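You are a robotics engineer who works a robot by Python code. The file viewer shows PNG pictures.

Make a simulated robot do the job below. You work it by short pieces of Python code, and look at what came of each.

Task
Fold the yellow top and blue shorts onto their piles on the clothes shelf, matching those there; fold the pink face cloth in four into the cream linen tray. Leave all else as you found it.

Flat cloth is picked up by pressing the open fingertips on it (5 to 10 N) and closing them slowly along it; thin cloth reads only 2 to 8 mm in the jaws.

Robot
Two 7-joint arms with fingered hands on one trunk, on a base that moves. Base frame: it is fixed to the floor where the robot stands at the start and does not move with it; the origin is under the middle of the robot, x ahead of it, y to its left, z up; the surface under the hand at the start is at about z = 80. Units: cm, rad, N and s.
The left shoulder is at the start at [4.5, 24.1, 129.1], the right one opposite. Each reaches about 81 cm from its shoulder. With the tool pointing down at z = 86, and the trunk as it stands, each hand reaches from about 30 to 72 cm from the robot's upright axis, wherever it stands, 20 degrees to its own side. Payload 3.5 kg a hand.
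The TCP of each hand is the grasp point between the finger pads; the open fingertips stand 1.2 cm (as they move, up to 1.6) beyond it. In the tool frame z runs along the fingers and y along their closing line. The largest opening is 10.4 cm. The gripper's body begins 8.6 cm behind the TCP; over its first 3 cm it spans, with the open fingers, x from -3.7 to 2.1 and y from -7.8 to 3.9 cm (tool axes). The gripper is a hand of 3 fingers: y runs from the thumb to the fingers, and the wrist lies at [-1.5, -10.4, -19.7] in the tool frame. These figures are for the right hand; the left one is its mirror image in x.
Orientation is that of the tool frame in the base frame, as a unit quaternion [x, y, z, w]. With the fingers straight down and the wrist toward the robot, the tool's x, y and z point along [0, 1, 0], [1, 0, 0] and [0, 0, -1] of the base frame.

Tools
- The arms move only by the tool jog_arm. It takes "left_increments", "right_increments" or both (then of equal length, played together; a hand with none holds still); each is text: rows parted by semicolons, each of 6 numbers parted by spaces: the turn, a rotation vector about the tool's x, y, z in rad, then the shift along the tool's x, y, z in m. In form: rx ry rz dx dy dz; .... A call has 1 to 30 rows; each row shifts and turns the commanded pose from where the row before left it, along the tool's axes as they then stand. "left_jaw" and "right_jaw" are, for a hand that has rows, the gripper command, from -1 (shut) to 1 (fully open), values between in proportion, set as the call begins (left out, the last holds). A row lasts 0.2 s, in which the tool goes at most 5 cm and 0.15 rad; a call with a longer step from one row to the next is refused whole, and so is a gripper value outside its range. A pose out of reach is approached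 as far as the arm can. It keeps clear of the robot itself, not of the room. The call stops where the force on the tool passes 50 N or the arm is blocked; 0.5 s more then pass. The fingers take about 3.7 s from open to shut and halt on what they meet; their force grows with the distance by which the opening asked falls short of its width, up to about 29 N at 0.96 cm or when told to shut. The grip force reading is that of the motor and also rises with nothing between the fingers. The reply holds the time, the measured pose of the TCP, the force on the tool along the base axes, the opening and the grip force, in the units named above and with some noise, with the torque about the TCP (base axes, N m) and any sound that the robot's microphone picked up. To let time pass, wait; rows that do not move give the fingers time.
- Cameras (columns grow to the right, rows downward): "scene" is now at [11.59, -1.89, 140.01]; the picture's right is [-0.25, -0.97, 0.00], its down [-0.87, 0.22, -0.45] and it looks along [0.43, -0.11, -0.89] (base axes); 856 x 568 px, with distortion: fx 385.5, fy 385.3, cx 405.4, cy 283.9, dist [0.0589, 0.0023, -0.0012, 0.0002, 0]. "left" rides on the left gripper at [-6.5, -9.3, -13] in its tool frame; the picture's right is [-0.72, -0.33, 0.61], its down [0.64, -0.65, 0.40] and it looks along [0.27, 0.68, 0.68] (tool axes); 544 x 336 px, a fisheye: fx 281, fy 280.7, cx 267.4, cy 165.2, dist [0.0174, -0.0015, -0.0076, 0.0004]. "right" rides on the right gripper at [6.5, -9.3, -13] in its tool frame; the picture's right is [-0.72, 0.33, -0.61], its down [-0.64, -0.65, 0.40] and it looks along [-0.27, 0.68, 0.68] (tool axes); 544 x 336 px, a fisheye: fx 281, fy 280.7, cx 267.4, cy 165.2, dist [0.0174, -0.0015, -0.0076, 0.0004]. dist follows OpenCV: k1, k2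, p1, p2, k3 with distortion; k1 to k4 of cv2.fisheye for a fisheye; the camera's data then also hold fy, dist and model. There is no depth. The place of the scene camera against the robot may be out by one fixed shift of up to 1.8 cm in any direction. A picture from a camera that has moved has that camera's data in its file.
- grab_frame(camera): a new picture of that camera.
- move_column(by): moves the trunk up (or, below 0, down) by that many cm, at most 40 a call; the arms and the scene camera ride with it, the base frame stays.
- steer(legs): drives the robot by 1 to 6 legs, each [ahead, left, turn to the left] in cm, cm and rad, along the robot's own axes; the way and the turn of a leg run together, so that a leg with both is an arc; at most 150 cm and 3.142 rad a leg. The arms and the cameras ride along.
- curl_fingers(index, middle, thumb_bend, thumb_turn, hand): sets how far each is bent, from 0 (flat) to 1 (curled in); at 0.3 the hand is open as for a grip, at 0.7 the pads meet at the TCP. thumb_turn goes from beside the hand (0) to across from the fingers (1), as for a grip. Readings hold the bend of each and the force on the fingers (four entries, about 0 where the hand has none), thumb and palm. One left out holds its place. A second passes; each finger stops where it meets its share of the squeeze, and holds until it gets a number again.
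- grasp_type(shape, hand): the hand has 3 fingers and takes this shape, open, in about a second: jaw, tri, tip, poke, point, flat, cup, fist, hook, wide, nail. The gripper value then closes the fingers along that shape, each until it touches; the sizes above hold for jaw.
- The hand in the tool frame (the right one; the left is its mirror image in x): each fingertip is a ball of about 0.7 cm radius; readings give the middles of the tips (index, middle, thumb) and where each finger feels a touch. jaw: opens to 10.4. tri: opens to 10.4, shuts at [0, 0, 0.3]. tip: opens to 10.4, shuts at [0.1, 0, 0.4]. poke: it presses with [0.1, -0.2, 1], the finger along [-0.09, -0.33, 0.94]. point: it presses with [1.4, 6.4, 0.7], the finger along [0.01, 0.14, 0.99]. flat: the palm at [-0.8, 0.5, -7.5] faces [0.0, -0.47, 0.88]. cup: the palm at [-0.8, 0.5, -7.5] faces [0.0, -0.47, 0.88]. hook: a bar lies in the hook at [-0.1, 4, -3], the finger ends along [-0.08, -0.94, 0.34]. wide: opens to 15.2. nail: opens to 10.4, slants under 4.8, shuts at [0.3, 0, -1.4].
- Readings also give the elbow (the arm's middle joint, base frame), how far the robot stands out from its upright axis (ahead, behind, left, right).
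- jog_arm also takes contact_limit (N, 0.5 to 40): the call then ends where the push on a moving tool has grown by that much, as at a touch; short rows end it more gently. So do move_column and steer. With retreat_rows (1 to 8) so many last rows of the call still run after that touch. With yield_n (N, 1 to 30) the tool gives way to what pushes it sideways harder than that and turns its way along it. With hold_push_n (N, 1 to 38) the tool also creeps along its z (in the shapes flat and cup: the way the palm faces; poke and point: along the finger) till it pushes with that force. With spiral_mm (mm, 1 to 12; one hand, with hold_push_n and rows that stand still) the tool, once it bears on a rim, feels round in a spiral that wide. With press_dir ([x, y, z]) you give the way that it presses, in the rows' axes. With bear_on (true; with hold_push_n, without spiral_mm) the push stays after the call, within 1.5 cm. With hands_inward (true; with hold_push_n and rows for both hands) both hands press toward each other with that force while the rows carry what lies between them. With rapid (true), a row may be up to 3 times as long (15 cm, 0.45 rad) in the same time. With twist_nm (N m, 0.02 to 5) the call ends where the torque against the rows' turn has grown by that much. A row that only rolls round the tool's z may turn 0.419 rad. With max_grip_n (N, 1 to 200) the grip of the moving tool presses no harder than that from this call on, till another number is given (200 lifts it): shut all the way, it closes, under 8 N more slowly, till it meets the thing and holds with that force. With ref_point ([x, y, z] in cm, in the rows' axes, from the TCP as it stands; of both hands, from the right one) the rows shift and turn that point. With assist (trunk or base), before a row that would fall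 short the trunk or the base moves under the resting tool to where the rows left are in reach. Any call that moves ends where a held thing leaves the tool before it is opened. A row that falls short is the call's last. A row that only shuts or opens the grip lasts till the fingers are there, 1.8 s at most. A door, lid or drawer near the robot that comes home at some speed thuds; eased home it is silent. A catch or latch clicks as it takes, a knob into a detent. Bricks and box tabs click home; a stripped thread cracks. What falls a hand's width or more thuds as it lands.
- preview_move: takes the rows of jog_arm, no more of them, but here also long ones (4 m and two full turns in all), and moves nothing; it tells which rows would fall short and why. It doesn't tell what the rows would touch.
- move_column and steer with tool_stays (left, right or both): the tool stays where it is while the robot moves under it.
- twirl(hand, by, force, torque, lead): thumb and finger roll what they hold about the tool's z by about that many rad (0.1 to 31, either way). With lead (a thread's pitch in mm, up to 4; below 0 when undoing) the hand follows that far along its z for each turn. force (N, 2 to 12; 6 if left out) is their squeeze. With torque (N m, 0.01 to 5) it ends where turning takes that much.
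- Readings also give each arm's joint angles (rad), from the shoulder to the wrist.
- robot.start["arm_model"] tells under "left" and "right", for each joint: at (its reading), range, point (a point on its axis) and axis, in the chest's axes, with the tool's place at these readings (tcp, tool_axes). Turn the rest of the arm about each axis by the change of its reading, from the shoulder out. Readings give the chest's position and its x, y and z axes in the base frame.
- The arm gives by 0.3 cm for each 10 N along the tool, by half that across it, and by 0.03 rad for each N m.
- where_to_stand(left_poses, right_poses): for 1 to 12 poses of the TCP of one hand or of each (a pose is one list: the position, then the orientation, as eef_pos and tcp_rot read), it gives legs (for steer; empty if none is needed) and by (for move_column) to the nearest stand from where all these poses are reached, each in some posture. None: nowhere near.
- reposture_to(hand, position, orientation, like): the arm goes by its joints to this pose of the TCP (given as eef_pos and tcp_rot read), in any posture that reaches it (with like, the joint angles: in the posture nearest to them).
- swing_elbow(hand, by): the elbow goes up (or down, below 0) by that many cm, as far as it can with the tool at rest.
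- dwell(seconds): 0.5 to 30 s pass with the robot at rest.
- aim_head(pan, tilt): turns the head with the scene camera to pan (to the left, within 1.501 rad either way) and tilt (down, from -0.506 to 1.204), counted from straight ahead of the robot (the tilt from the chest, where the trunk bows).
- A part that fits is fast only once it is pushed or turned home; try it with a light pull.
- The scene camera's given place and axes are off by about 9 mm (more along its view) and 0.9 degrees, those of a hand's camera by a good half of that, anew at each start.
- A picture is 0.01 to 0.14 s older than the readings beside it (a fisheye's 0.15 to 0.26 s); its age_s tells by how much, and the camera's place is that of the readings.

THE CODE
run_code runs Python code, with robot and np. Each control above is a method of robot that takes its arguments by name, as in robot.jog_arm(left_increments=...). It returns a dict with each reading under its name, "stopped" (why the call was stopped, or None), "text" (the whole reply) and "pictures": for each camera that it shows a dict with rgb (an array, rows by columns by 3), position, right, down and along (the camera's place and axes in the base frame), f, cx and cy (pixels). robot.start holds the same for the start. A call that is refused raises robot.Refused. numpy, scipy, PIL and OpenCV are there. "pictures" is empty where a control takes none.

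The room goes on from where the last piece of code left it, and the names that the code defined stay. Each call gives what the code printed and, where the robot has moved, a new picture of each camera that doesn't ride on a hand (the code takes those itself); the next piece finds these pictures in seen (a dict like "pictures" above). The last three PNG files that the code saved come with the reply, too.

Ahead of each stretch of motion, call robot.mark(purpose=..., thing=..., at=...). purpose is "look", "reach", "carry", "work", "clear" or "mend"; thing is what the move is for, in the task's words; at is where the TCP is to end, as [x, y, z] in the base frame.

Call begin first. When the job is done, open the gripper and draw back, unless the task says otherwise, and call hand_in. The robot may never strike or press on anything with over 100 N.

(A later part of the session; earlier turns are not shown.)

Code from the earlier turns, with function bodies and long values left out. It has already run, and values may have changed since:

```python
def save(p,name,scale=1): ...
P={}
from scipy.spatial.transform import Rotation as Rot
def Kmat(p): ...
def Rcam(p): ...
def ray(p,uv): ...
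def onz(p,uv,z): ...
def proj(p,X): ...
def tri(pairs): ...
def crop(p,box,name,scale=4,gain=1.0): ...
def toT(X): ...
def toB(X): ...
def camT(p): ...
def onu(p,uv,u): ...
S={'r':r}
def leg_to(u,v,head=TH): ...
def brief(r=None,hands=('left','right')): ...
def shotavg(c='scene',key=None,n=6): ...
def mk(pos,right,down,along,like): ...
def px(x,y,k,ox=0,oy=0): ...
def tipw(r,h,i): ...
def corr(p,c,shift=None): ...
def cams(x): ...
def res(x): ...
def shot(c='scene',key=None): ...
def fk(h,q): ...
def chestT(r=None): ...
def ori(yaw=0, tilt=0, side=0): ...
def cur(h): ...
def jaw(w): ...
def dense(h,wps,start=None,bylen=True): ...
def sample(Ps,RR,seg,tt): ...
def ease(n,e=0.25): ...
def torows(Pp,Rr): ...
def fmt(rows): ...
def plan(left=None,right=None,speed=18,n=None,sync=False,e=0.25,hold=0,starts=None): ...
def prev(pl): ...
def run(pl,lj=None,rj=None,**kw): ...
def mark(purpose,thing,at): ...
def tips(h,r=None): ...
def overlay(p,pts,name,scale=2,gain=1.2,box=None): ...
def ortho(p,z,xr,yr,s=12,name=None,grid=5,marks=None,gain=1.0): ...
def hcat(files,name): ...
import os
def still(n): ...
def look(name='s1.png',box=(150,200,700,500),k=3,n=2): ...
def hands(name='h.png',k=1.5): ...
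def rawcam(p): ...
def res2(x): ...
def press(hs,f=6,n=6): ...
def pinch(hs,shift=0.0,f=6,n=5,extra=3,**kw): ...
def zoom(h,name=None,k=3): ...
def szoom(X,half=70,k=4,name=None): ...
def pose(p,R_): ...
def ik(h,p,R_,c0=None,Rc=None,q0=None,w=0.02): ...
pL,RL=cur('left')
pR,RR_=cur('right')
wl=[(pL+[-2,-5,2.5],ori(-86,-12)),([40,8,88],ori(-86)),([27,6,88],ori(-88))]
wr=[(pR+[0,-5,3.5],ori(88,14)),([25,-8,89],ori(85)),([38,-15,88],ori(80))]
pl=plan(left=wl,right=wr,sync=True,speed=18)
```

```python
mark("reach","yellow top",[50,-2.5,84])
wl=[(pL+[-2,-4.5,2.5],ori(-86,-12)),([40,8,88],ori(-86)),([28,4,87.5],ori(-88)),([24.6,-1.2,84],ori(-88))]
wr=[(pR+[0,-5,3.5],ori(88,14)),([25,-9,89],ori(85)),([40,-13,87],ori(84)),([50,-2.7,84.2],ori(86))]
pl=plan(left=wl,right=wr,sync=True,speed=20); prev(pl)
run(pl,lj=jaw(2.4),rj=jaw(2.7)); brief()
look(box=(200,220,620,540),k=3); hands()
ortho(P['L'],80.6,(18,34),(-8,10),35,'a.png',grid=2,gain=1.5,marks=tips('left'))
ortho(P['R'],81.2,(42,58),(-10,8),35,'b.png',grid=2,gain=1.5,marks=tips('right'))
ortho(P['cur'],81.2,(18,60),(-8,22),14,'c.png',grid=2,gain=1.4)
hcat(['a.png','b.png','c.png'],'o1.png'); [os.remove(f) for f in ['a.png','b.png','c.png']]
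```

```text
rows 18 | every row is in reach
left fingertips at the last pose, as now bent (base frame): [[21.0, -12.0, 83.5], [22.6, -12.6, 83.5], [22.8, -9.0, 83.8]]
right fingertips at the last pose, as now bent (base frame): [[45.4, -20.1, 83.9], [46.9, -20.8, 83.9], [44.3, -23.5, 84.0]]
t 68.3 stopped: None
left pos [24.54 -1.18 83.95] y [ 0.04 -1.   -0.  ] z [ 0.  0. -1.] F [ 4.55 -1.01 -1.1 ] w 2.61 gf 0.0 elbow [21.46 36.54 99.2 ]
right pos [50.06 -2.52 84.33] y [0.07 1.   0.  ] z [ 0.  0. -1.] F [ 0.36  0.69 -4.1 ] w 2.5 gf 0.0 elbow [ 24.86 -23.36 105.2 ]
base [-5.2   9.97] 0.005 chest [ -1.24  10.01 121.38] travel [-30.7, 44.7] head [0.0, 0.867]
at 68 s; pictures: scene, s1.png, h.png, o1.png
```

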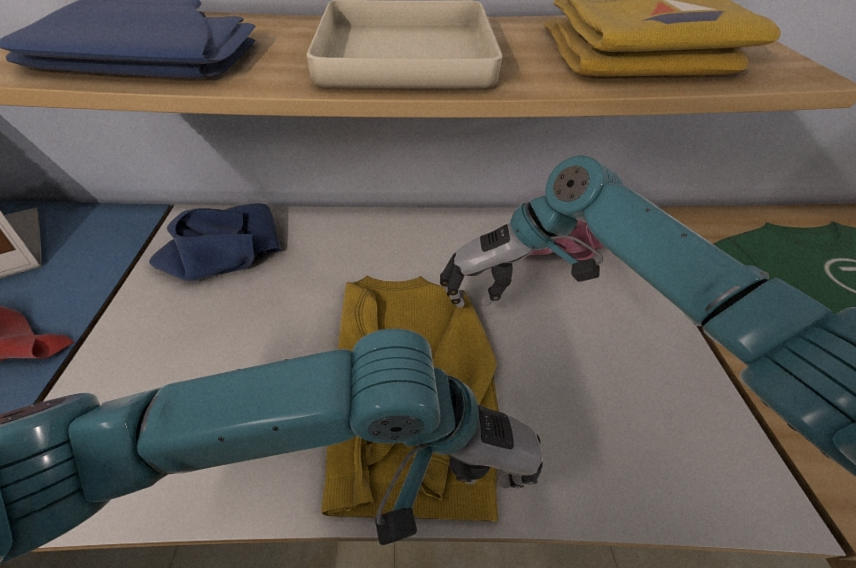

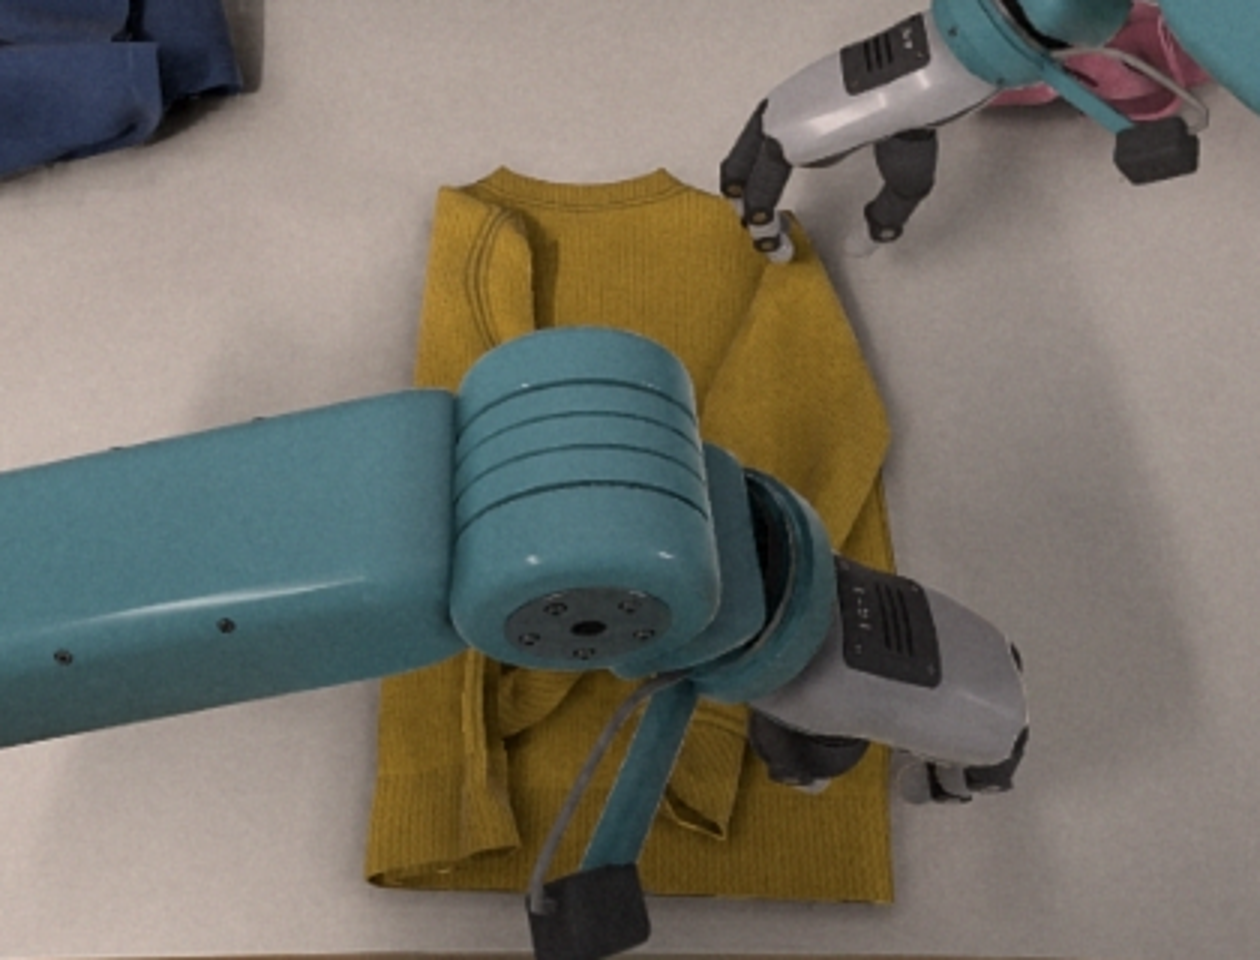

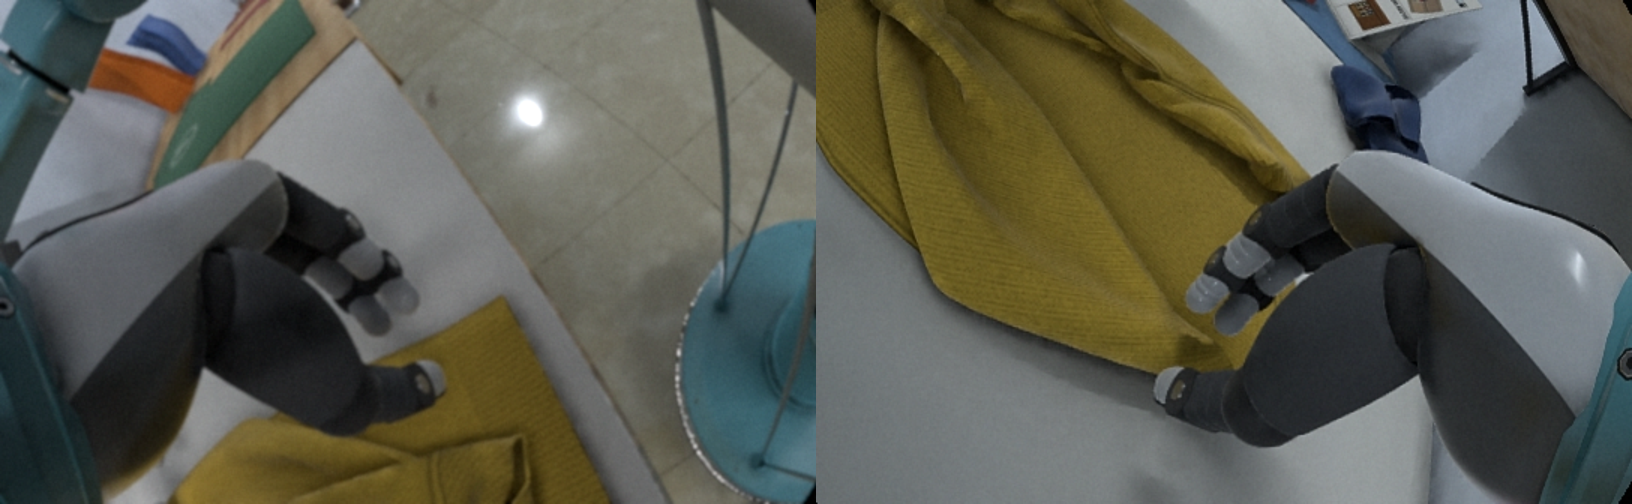

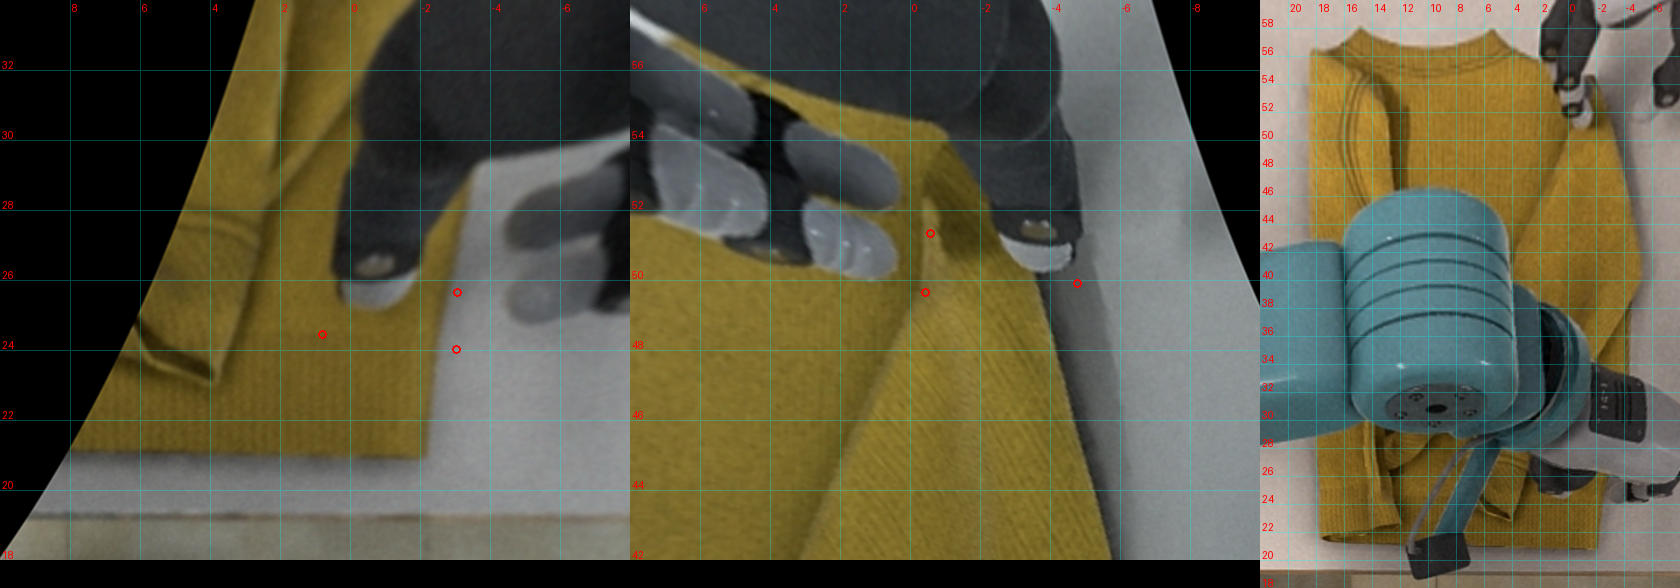

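```python
mark("reach","yellow top",[49.2,-2.0,81.4])
run(plan(left=[[24.6,-1.35,81.9]],right=[[49.2,-2.8,82.1]],n=4))
press(['left','right'],5.5,5); brief()
pinch(['left','right'],{'left':-0.9,'right':0.8},f=5.5,extra=4,max_grip_n=16); brief(); print(S['r']['left_fingertips'],S['r']['right_fingertips'])
hcat([zoom('left'),zoom('right')],'h.png'); look(box=(200,220,620,540),k=3)
ortho(P['cur'],81.2,(18,60),(-8,22),20,'o1.png',grid=2,gain=1.4)
```

```text
t 71.2 stopped: None
left pos [24.62 -1.35 81.15] y [ 0.04 -1.   -0.01] z [ 0.01  0.01 -1.  ] F [ 4.33 -0.23  6.5 ] w 2.18 gf 2.9 elbow [20.65 36.42 98.5 ]
right pos [49.28 -2.73 81.34] y [0.07 1.   0.01] z [ 0.01  0.01 -1.  ] F [ 0.02 -1.08  7.1 ] w 2.81 gf 0.0 elbow [ 23.93 -23.21 103.8 ]
base [-5.19  9.97] 0.005 chest [ -1.35  10.03 121.39] travel [-30.7, 44.7] head [0.0, 0.867]
t 73.5 stopped: None
left pos [24.56 -0.6  81.11] y [ 0.04 -1.    0.  ] z [ 0. -0. -1.] F [ 4.21 -2.78  7.7 ] w 0.7 gf 16.5 elbow [20.39 37.28 98.4 ]
right pos [49.26 -1.9  81.44] y [0.07 1.   0.01] z [ 0.01  0.01 -1.  ] F [0.4 0.6 5.1] w 0.0 gf 15.5 elbow [ 24.09 -22.82 103.8 ]
base [-5.2   9.97] 0.005 chest [ -1.35  10.03 121.39] travel [-30.7, 44.7] head [0.0, 0.867]
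[[-0.57, 0.87, 0.36], [1.09, 0.72, 0.31], [-0.1, -0.47, 0.07]] [[0.18, 0.47, 0.39], [-1.09, 0.3, 0.39], [-0.06, -0.94, 0.35]]
at 74 s; pictures: scene, h.png, s1.png, o1.png
```

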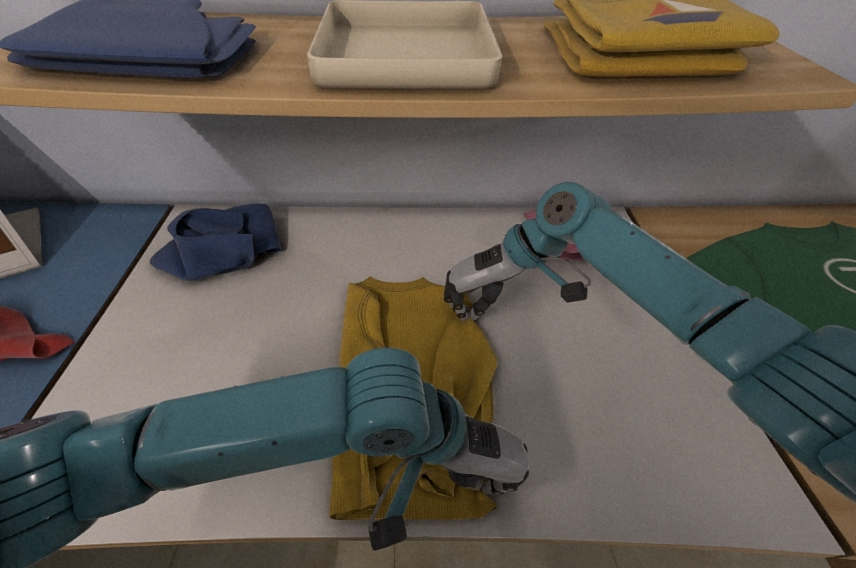

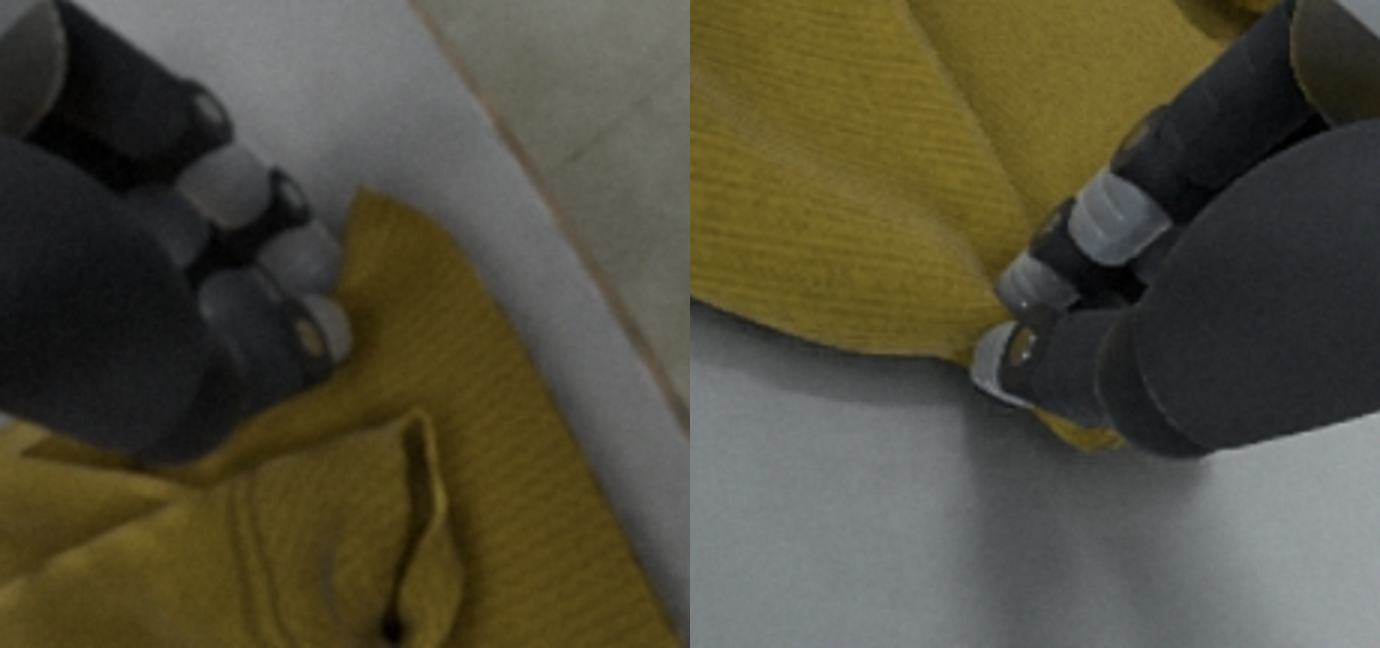

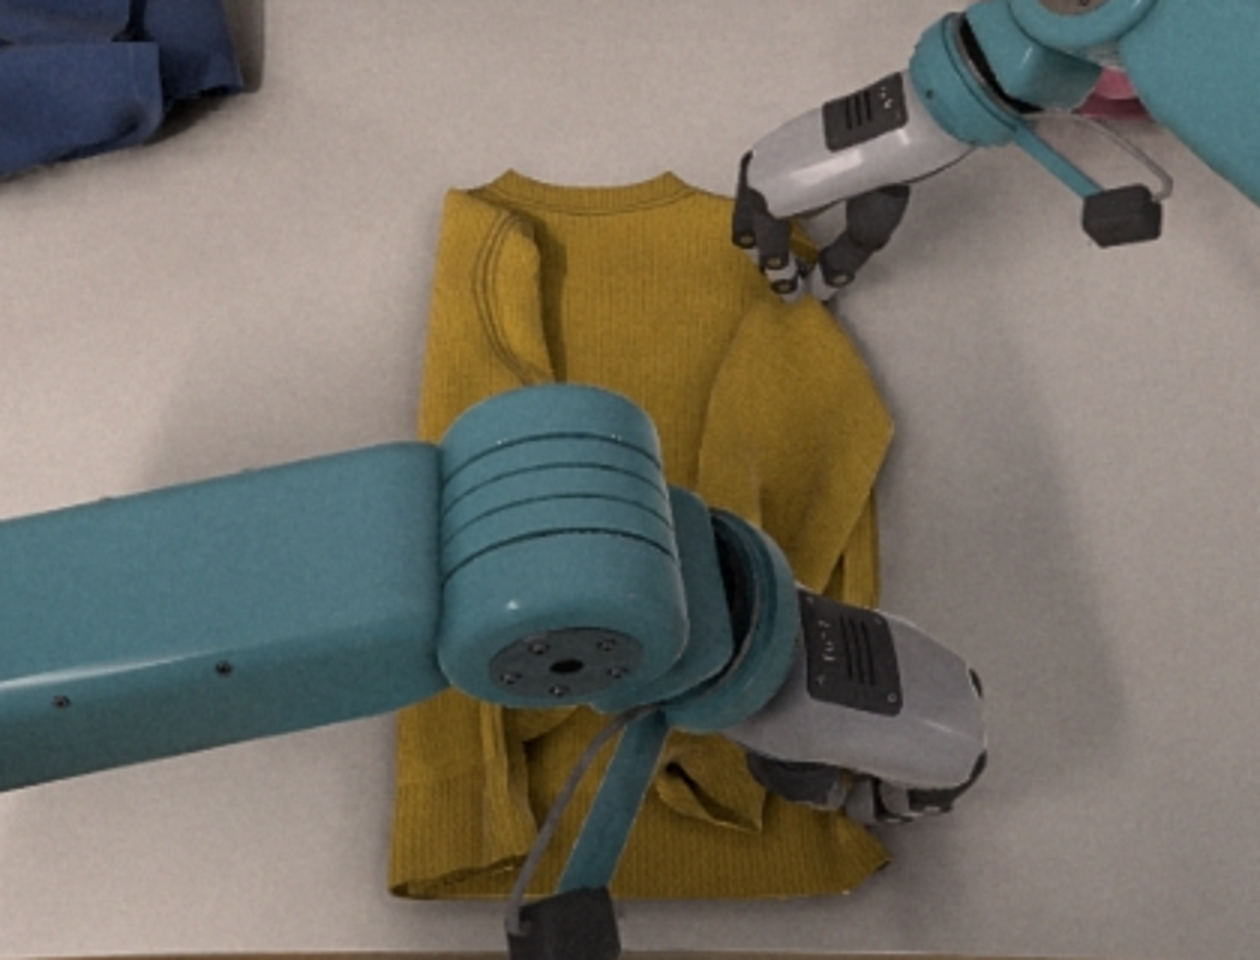

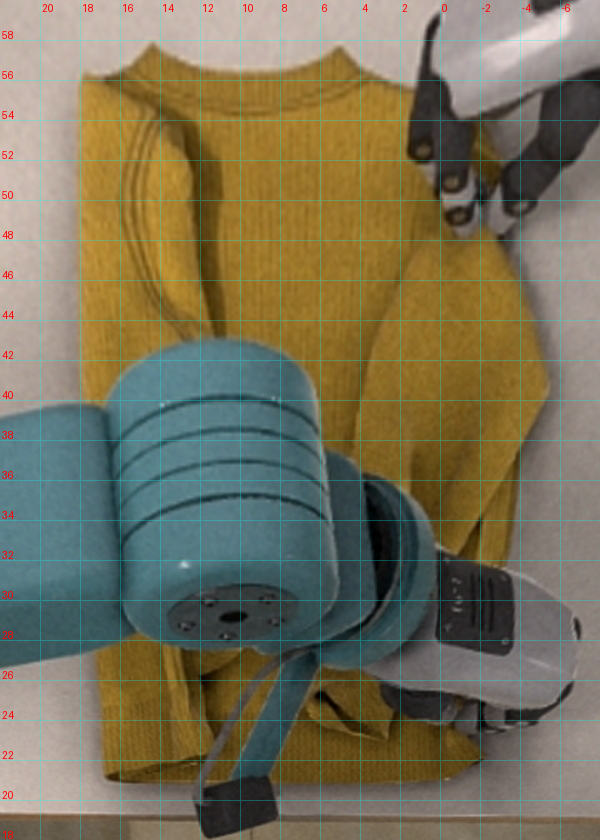

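```python
mark("work","yellow top",[49.2,4.9,83.2])
wr=[([49.2,-1.2,84.2],ori(86,-2)),([49.2,1.4,85.4],ori(86,-9)),([49.2,3.9,84.8],ori(86,-16)),([49.2,4.9,83.4],ori(86,-20))]
wl=[([24.6,-0.5,83.2],ori(-88,2)),([24.6,0.5,84.2],ori(-88,9)),([24.6,1.6,83.9],ori(-88,16)),([24.6,2.1,83.1],ori(-88,20))]
run(plan(left=wl,right=wr,sync=True,n=14)); brief(); print(S['r']['left_fingertips'],S['r']['right_fingertips'])
look(box=(200,220,620,540),k=3); hands()
ortho(P['cur'],81.2,(18,62),(-8,22),20,'a.png',grid=2,gain=1.4)
ortho(P['R'],81.2,(18,62),(-8,22),20,'b.png',grid=2,gain=1.6)
hcat(['a.png','b.png'],'o1.png'); os.remove('a.png');os.remove('b.png')
```

```text
t 77.2 stopped: None
left pos [24.68  2.27 82.73] y [ 0.04 -0.94  0.34] z [ 0.01 -0.34 -0.94] F [ 4.07 -0.12 -0.7 ] w 0.39 gf 15.7 elbow [16.69 45.27 98.  ]
right pos [49.24  4.73 82.87] y [ 0.07  0.94 -0.35] z [-0.02 -0.35 -0.94] F [-0.83 -0.35 -4.  ] w 0.0 gf 15.8 elbow [ 27.68 -14.36 107.2 ]
base [-5.2   9.97] 0.005 chest [ -1.24  10.   121.38] travel [-30.7, 44.7] head [0.0, 0.867]
[[-0.62, 0.79, 0.36], [1.08, 0.58, 0.26], [0.01, -0.54, 0.14]] [[0.47, 0.47, 0.34], [-1.06, 0.19, 0.39], [-0.01, -0.74, 0.39]]
at 77 s; pictures: scene, s1.png, h.png, o1.png
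```

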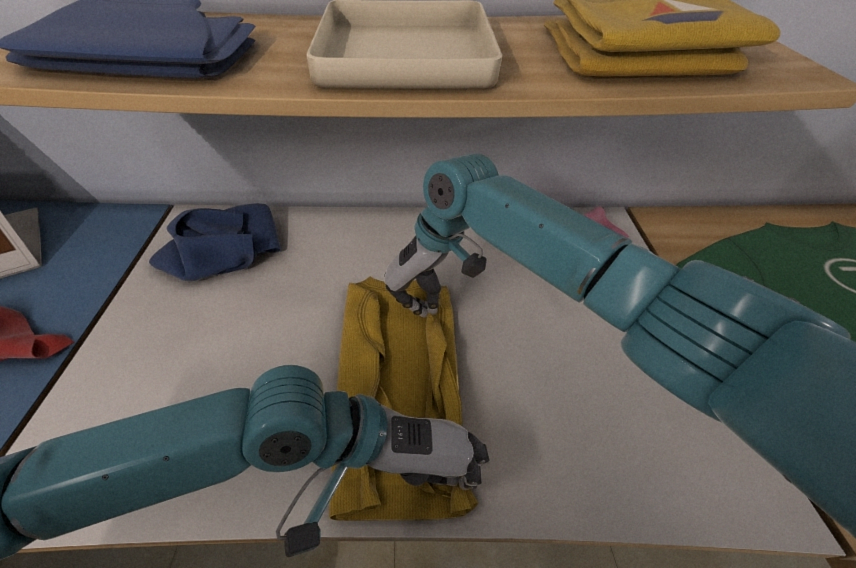

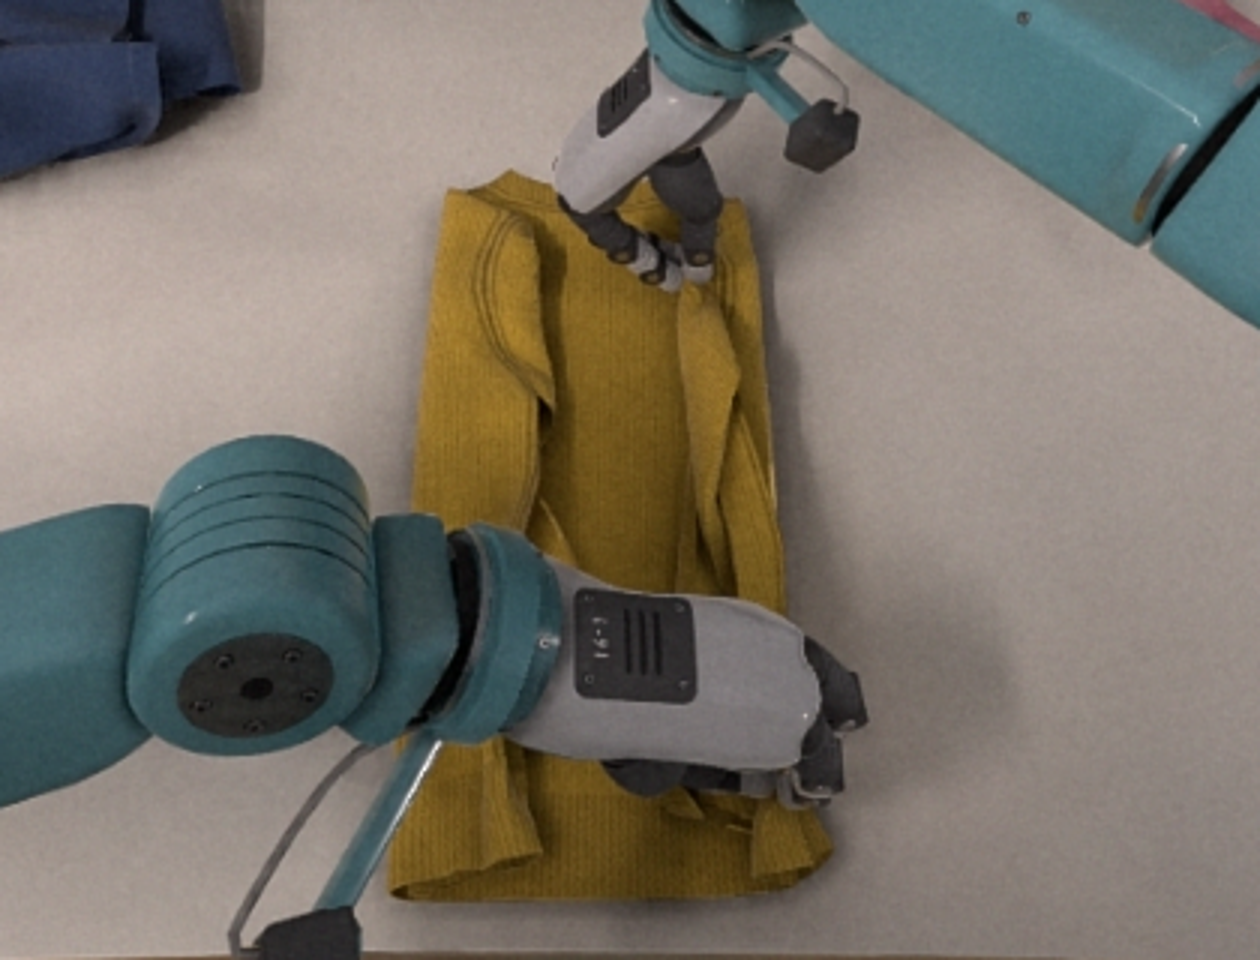

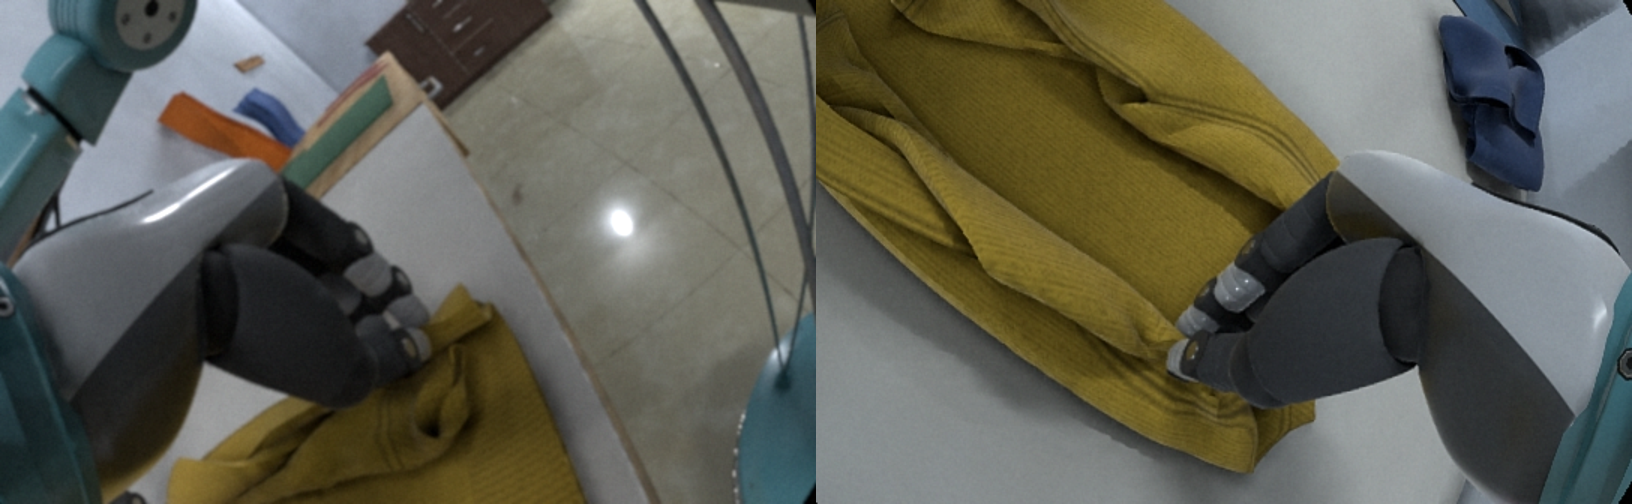

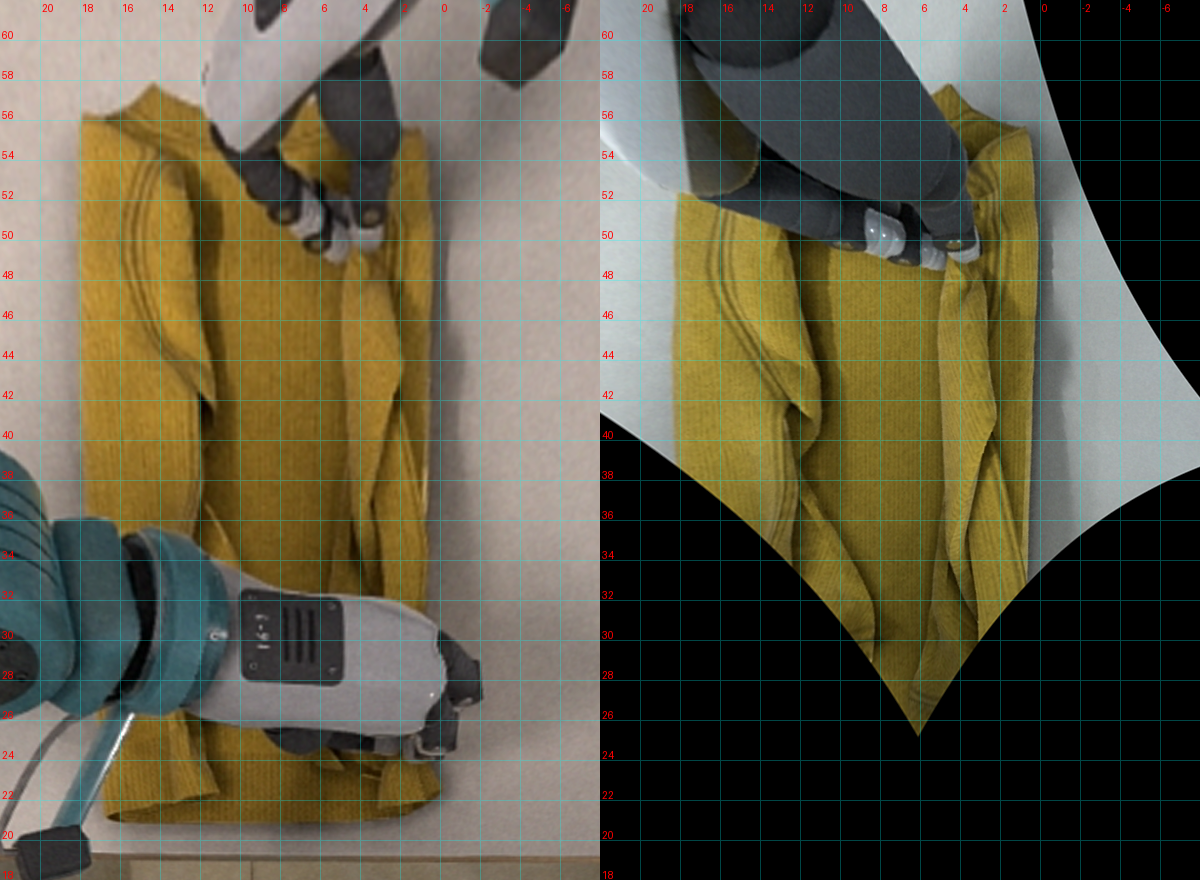

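```python
mark("clear","yellow top",[46,-6,87])
pL,RL=cur('left');pR,RR_=cur('right')
run(plan(left=[pL+[0,1.2,0.0],pL+[0,4.4,0.4]],right=[pR+[0,1.0,0.0],pR+[0,4.4,0.3]],n=8,e=0.1),lj=jaw(2.0),rj=jaw(2.0)); brief()
look(box=(200,220,620,540),k=3); hands()
```

```text
t 79.2 stopped: None
left pos [24.67  6.66 83.1 ] y [ 0.04 -0.94  0.34] z [ 0.01 -0.34 -0.94] F [ 3.67 -0.73 -1.3 ] w 2.07 gf 0.0 elbow [15.74 49.32 99.7 ]
right pos [49.21  9.15 83.1 ] y [ 0.07  0.94 -0.35] z [-0.02 -0.35 -0.94] F [ 0.28  0.12 -4.5 ] w 1.99 gf 0.0 elbow [ 28.15 -10.35 108.5 ]
base [-5.2   9.97] 0.005 chest [ -1.23  10.   121.35] travel [-30.7, 44.7] head [0.0, 0.867]
at 79 s; pictures: scene, s1.png, h.png
```

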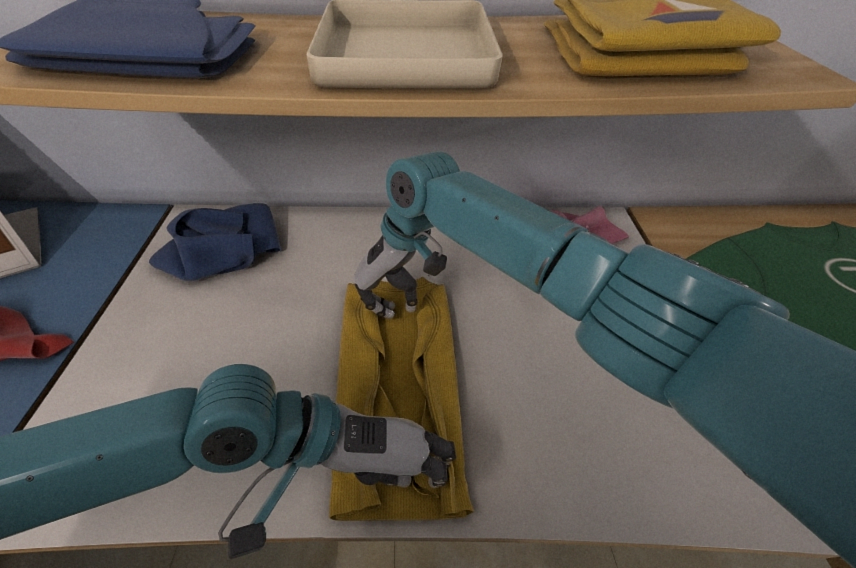

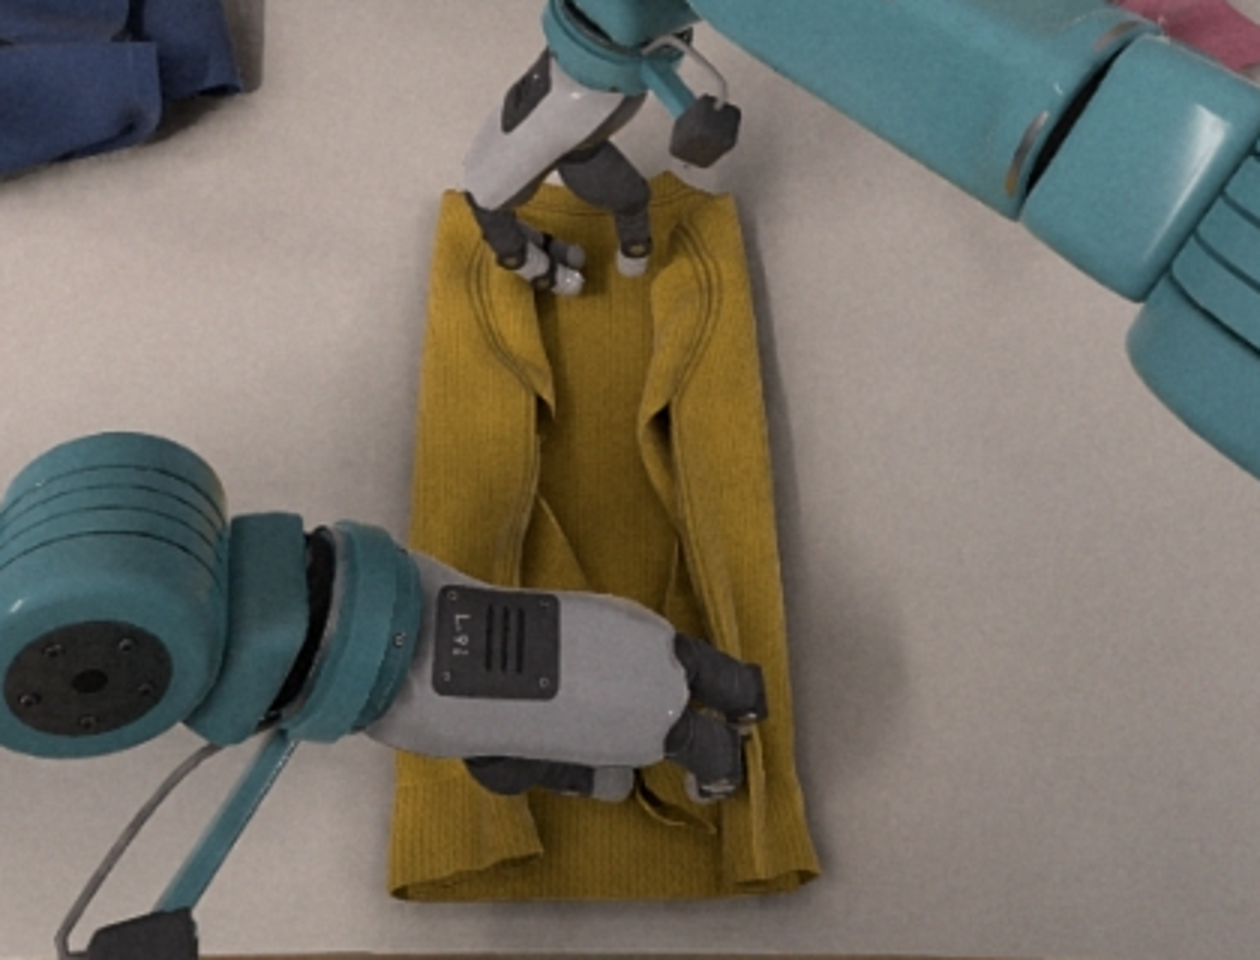

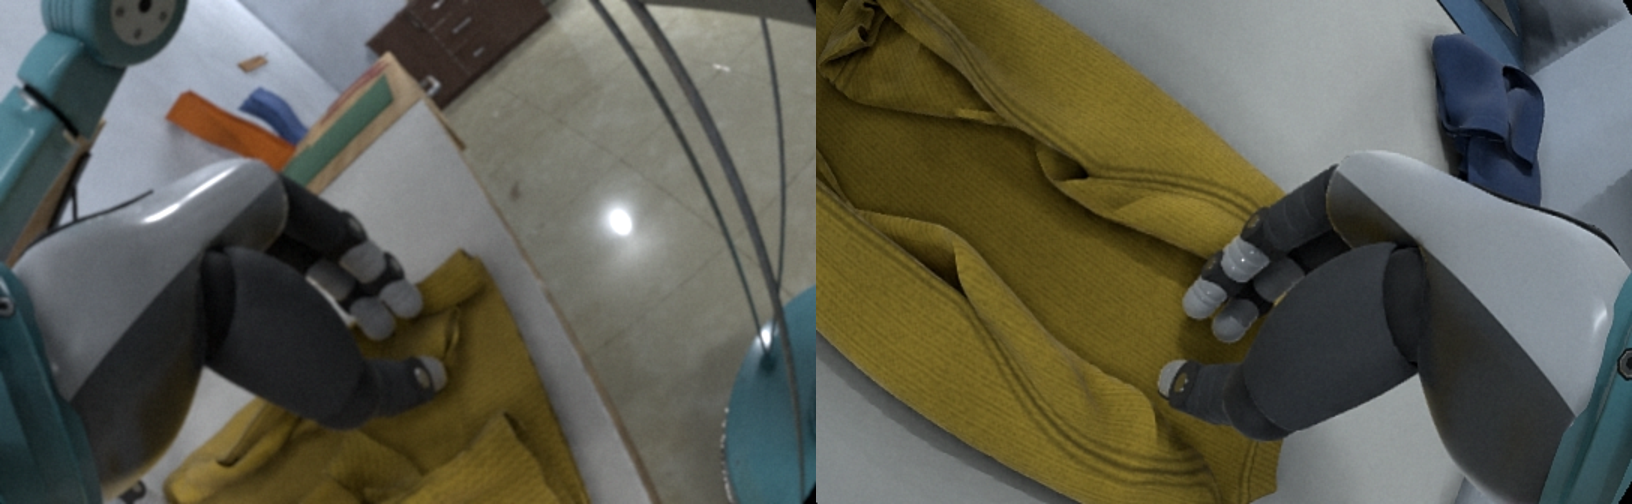

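```python
def rv(a,R_): return Rot.from_euler('y',-a,degrees=True).as_matrix()@R_   # a>0: fingers swing toward +u
print(rv(20,ori(0))[:,2])
pL,RL=cur('left');pR,RR_=cur('right')
wl=[(pL+[0,1.5,3.5],ori(-86,14)),([34,19,88],ori(-65)),([50,18,87],ori(-42)),([55,15.3,84.2],ori(-38))]
wr=[(pR+[0,0,2.3],ori(84,-14)),([49.5,5,86.3],ori(65,-6)),([53,2.5,86],ori(44)),([55,3.6,84.2],ori(38))]
prev(plan(left=wl,right=wr,sync=True,speed=18))
def arcs(yw,t1,vL=15.3,vR=3.6):
    pts=[(55,81.4,0),(51,87,2),(45,92,8),(39,93,12),(32,90.5,18),(27,86.2,t1-2),(26,84.2,t1)]
    ys=np.linspace(38,yw,len(pts))
    return [([u,vL,z],rv(t,ori(-y))) for (u,z,t),y in zip(pts,ys)],[([u,vR,z],rv(t,ori(y))) for (u,z,t),y in zip(pts,ys)]
for yw,t1 in [(38,20),(50,20),(60,20)]:
    al,ar=arcs(yw,t1); prev(plan(left=wl+al,right=wr+ar,sync=True,n=30))
```

```text
[ 0.34  0.   -0.94]
rows 15 | every row is in reach
left fingertips at the last pose, as now bent (base frame): [[56.9, -9.2, 83.9], [58.4, -8.5, 83.9], [55.7, -5.8, 84.0]]
right fingertips at the last pose, as now bent (base frame): [[53.6, -17.0, 83.8], [54.0, -18.7, 83.8], [50.4, -18.5, 83.9]]
rows 30 | every row is in reach
left fingertips at the last pose, as now bent (base frame): [[30.3, 2.2, 84.1], [31.8, 2.9, 84.5], [29.2, 5.5, 83.4]]
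right fingertips at the last pose, as now bent (base frame): [[26.9, -5.9, 84.2], [27.3, -7.5, 84.5], [23.8, -7.4, 83.5]]
rows 30 | every row is in reach
left fingertips at the last pose, as now bent (base frame): [[29.9, 2.2, 84.0], [31.5, 2.6, 84.5], [29.6, 5.6, 83.5]]
right fingertips at the last pose, as now bent (base frame): [[26.7, -5.6, 84.1], [27.4, -7.1, 84.5], [23.9, -7.8, 83.6]]
rows 30 | every row is in reach
left fingertips at the last pose, as now bent (base frame): [[29.6, 2.2, 83.9], [31.2, 2.3, 84.5], [29.8, 5.7, 83.6]]
right fingertips at the last pose, as now bent (base frame): [[26.4, -5.4, 84.0], [27.4, -6.7, 84.5], [24.0, -8.0, 83.6]]
at 79 s; pictures: scene
```

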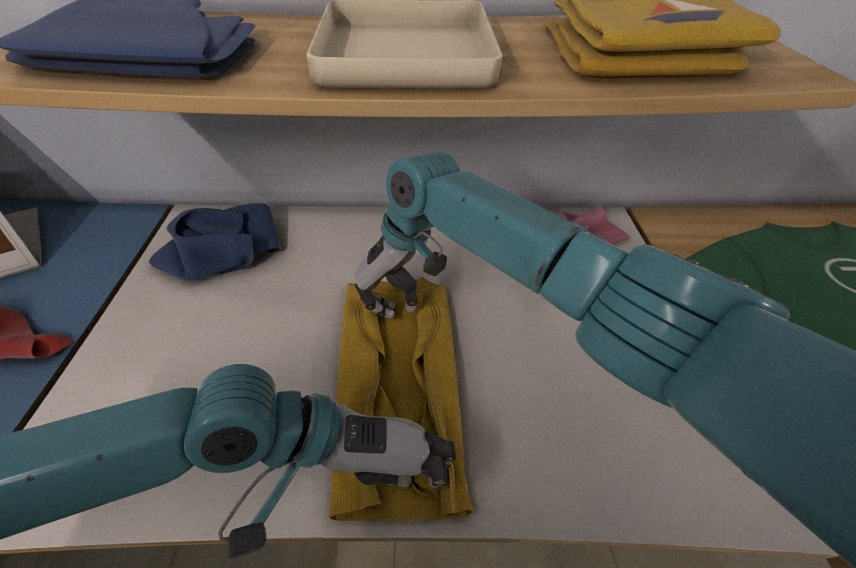

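```python
mark("reach","yellow top",[55,3.2,83.6])
wl=[(pL+[0,1.5,3.5],ori(-86,14)),([34,19,88],ori(-65)),([50,18.5,86.5],ori(-36)),([55.3,16.0,83.8],ori(-28))]
wr=[(pR+[0,0,2.3],ori(84,-14)),([49.5,5,86.3],ori(62,-6)),([53,2.5,86],ori(38)),([55.0,3.2,83.8],ori(28))]
pl=plan(left=wl,right=wr,sync=True,speed=20); prev(pl)
run(pl,lj=jaw(2.8),rj=jaw(2.8)); brief()
look(box=(200,220,620,540),k=3); hands()
ortho(P['L'],81,(46,62),(8,24),35,'a.png',grid=2,gain=1.5,marks=tips('left'))
ortho(P['R'],81,(46,62),(-5,11),35,'b.png',grid=2,gain=1.5,marks=tips('right'))
ortho(P['cur'],81.2,(18,60),(-8,22),14,'c.png',grid=2,gain=1.4)
hcat(['a.png','b.png','c.png'],'o1.png'); [os.remove(f) for f in ['a.png','b.png','c.png']]
```

```text
rows 13 | every row is in reach
left fingertips at the last pose, as now bent (base frame): [[57.8, -8.6, 83.5], [59.1, -7.6, 83.5], [56.0, -5.5, 83.6]]
right fingertips at the last pose, as now bent (base frame): [[53.6, -17.7, 83.4], [53.7, -19.4, 83.4], [50.2, -18.6, 83.5]]
t 82.5 stopped: None
left pos [55.27 15.91 83.88] y [ 0.88 -0.47  0.  ] z [ 0. -0. -1.] F [ 1.38 -0.18 -0.7 ] w 2.81 gf 0.0 elbow [ 25.08  39.81 104.  ]
right pos [54.97  3.25 83.82] y [ 0.88  0.48 -0.  ] z [-0.01  0.   -1.  ] F [-0.18 -0.08 -1.6 ] w 2.69 gf 0.0 elbow [ 24.35 -20.1  103.  ]
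base [-5.2   9.97] 0.005 chest [ -1.23  10.01 121.31] travel [-30.7, 44.7] head [0.0, 0.867]
at 83 s; pictures: scene, s1.png, h.png, o1.png
```

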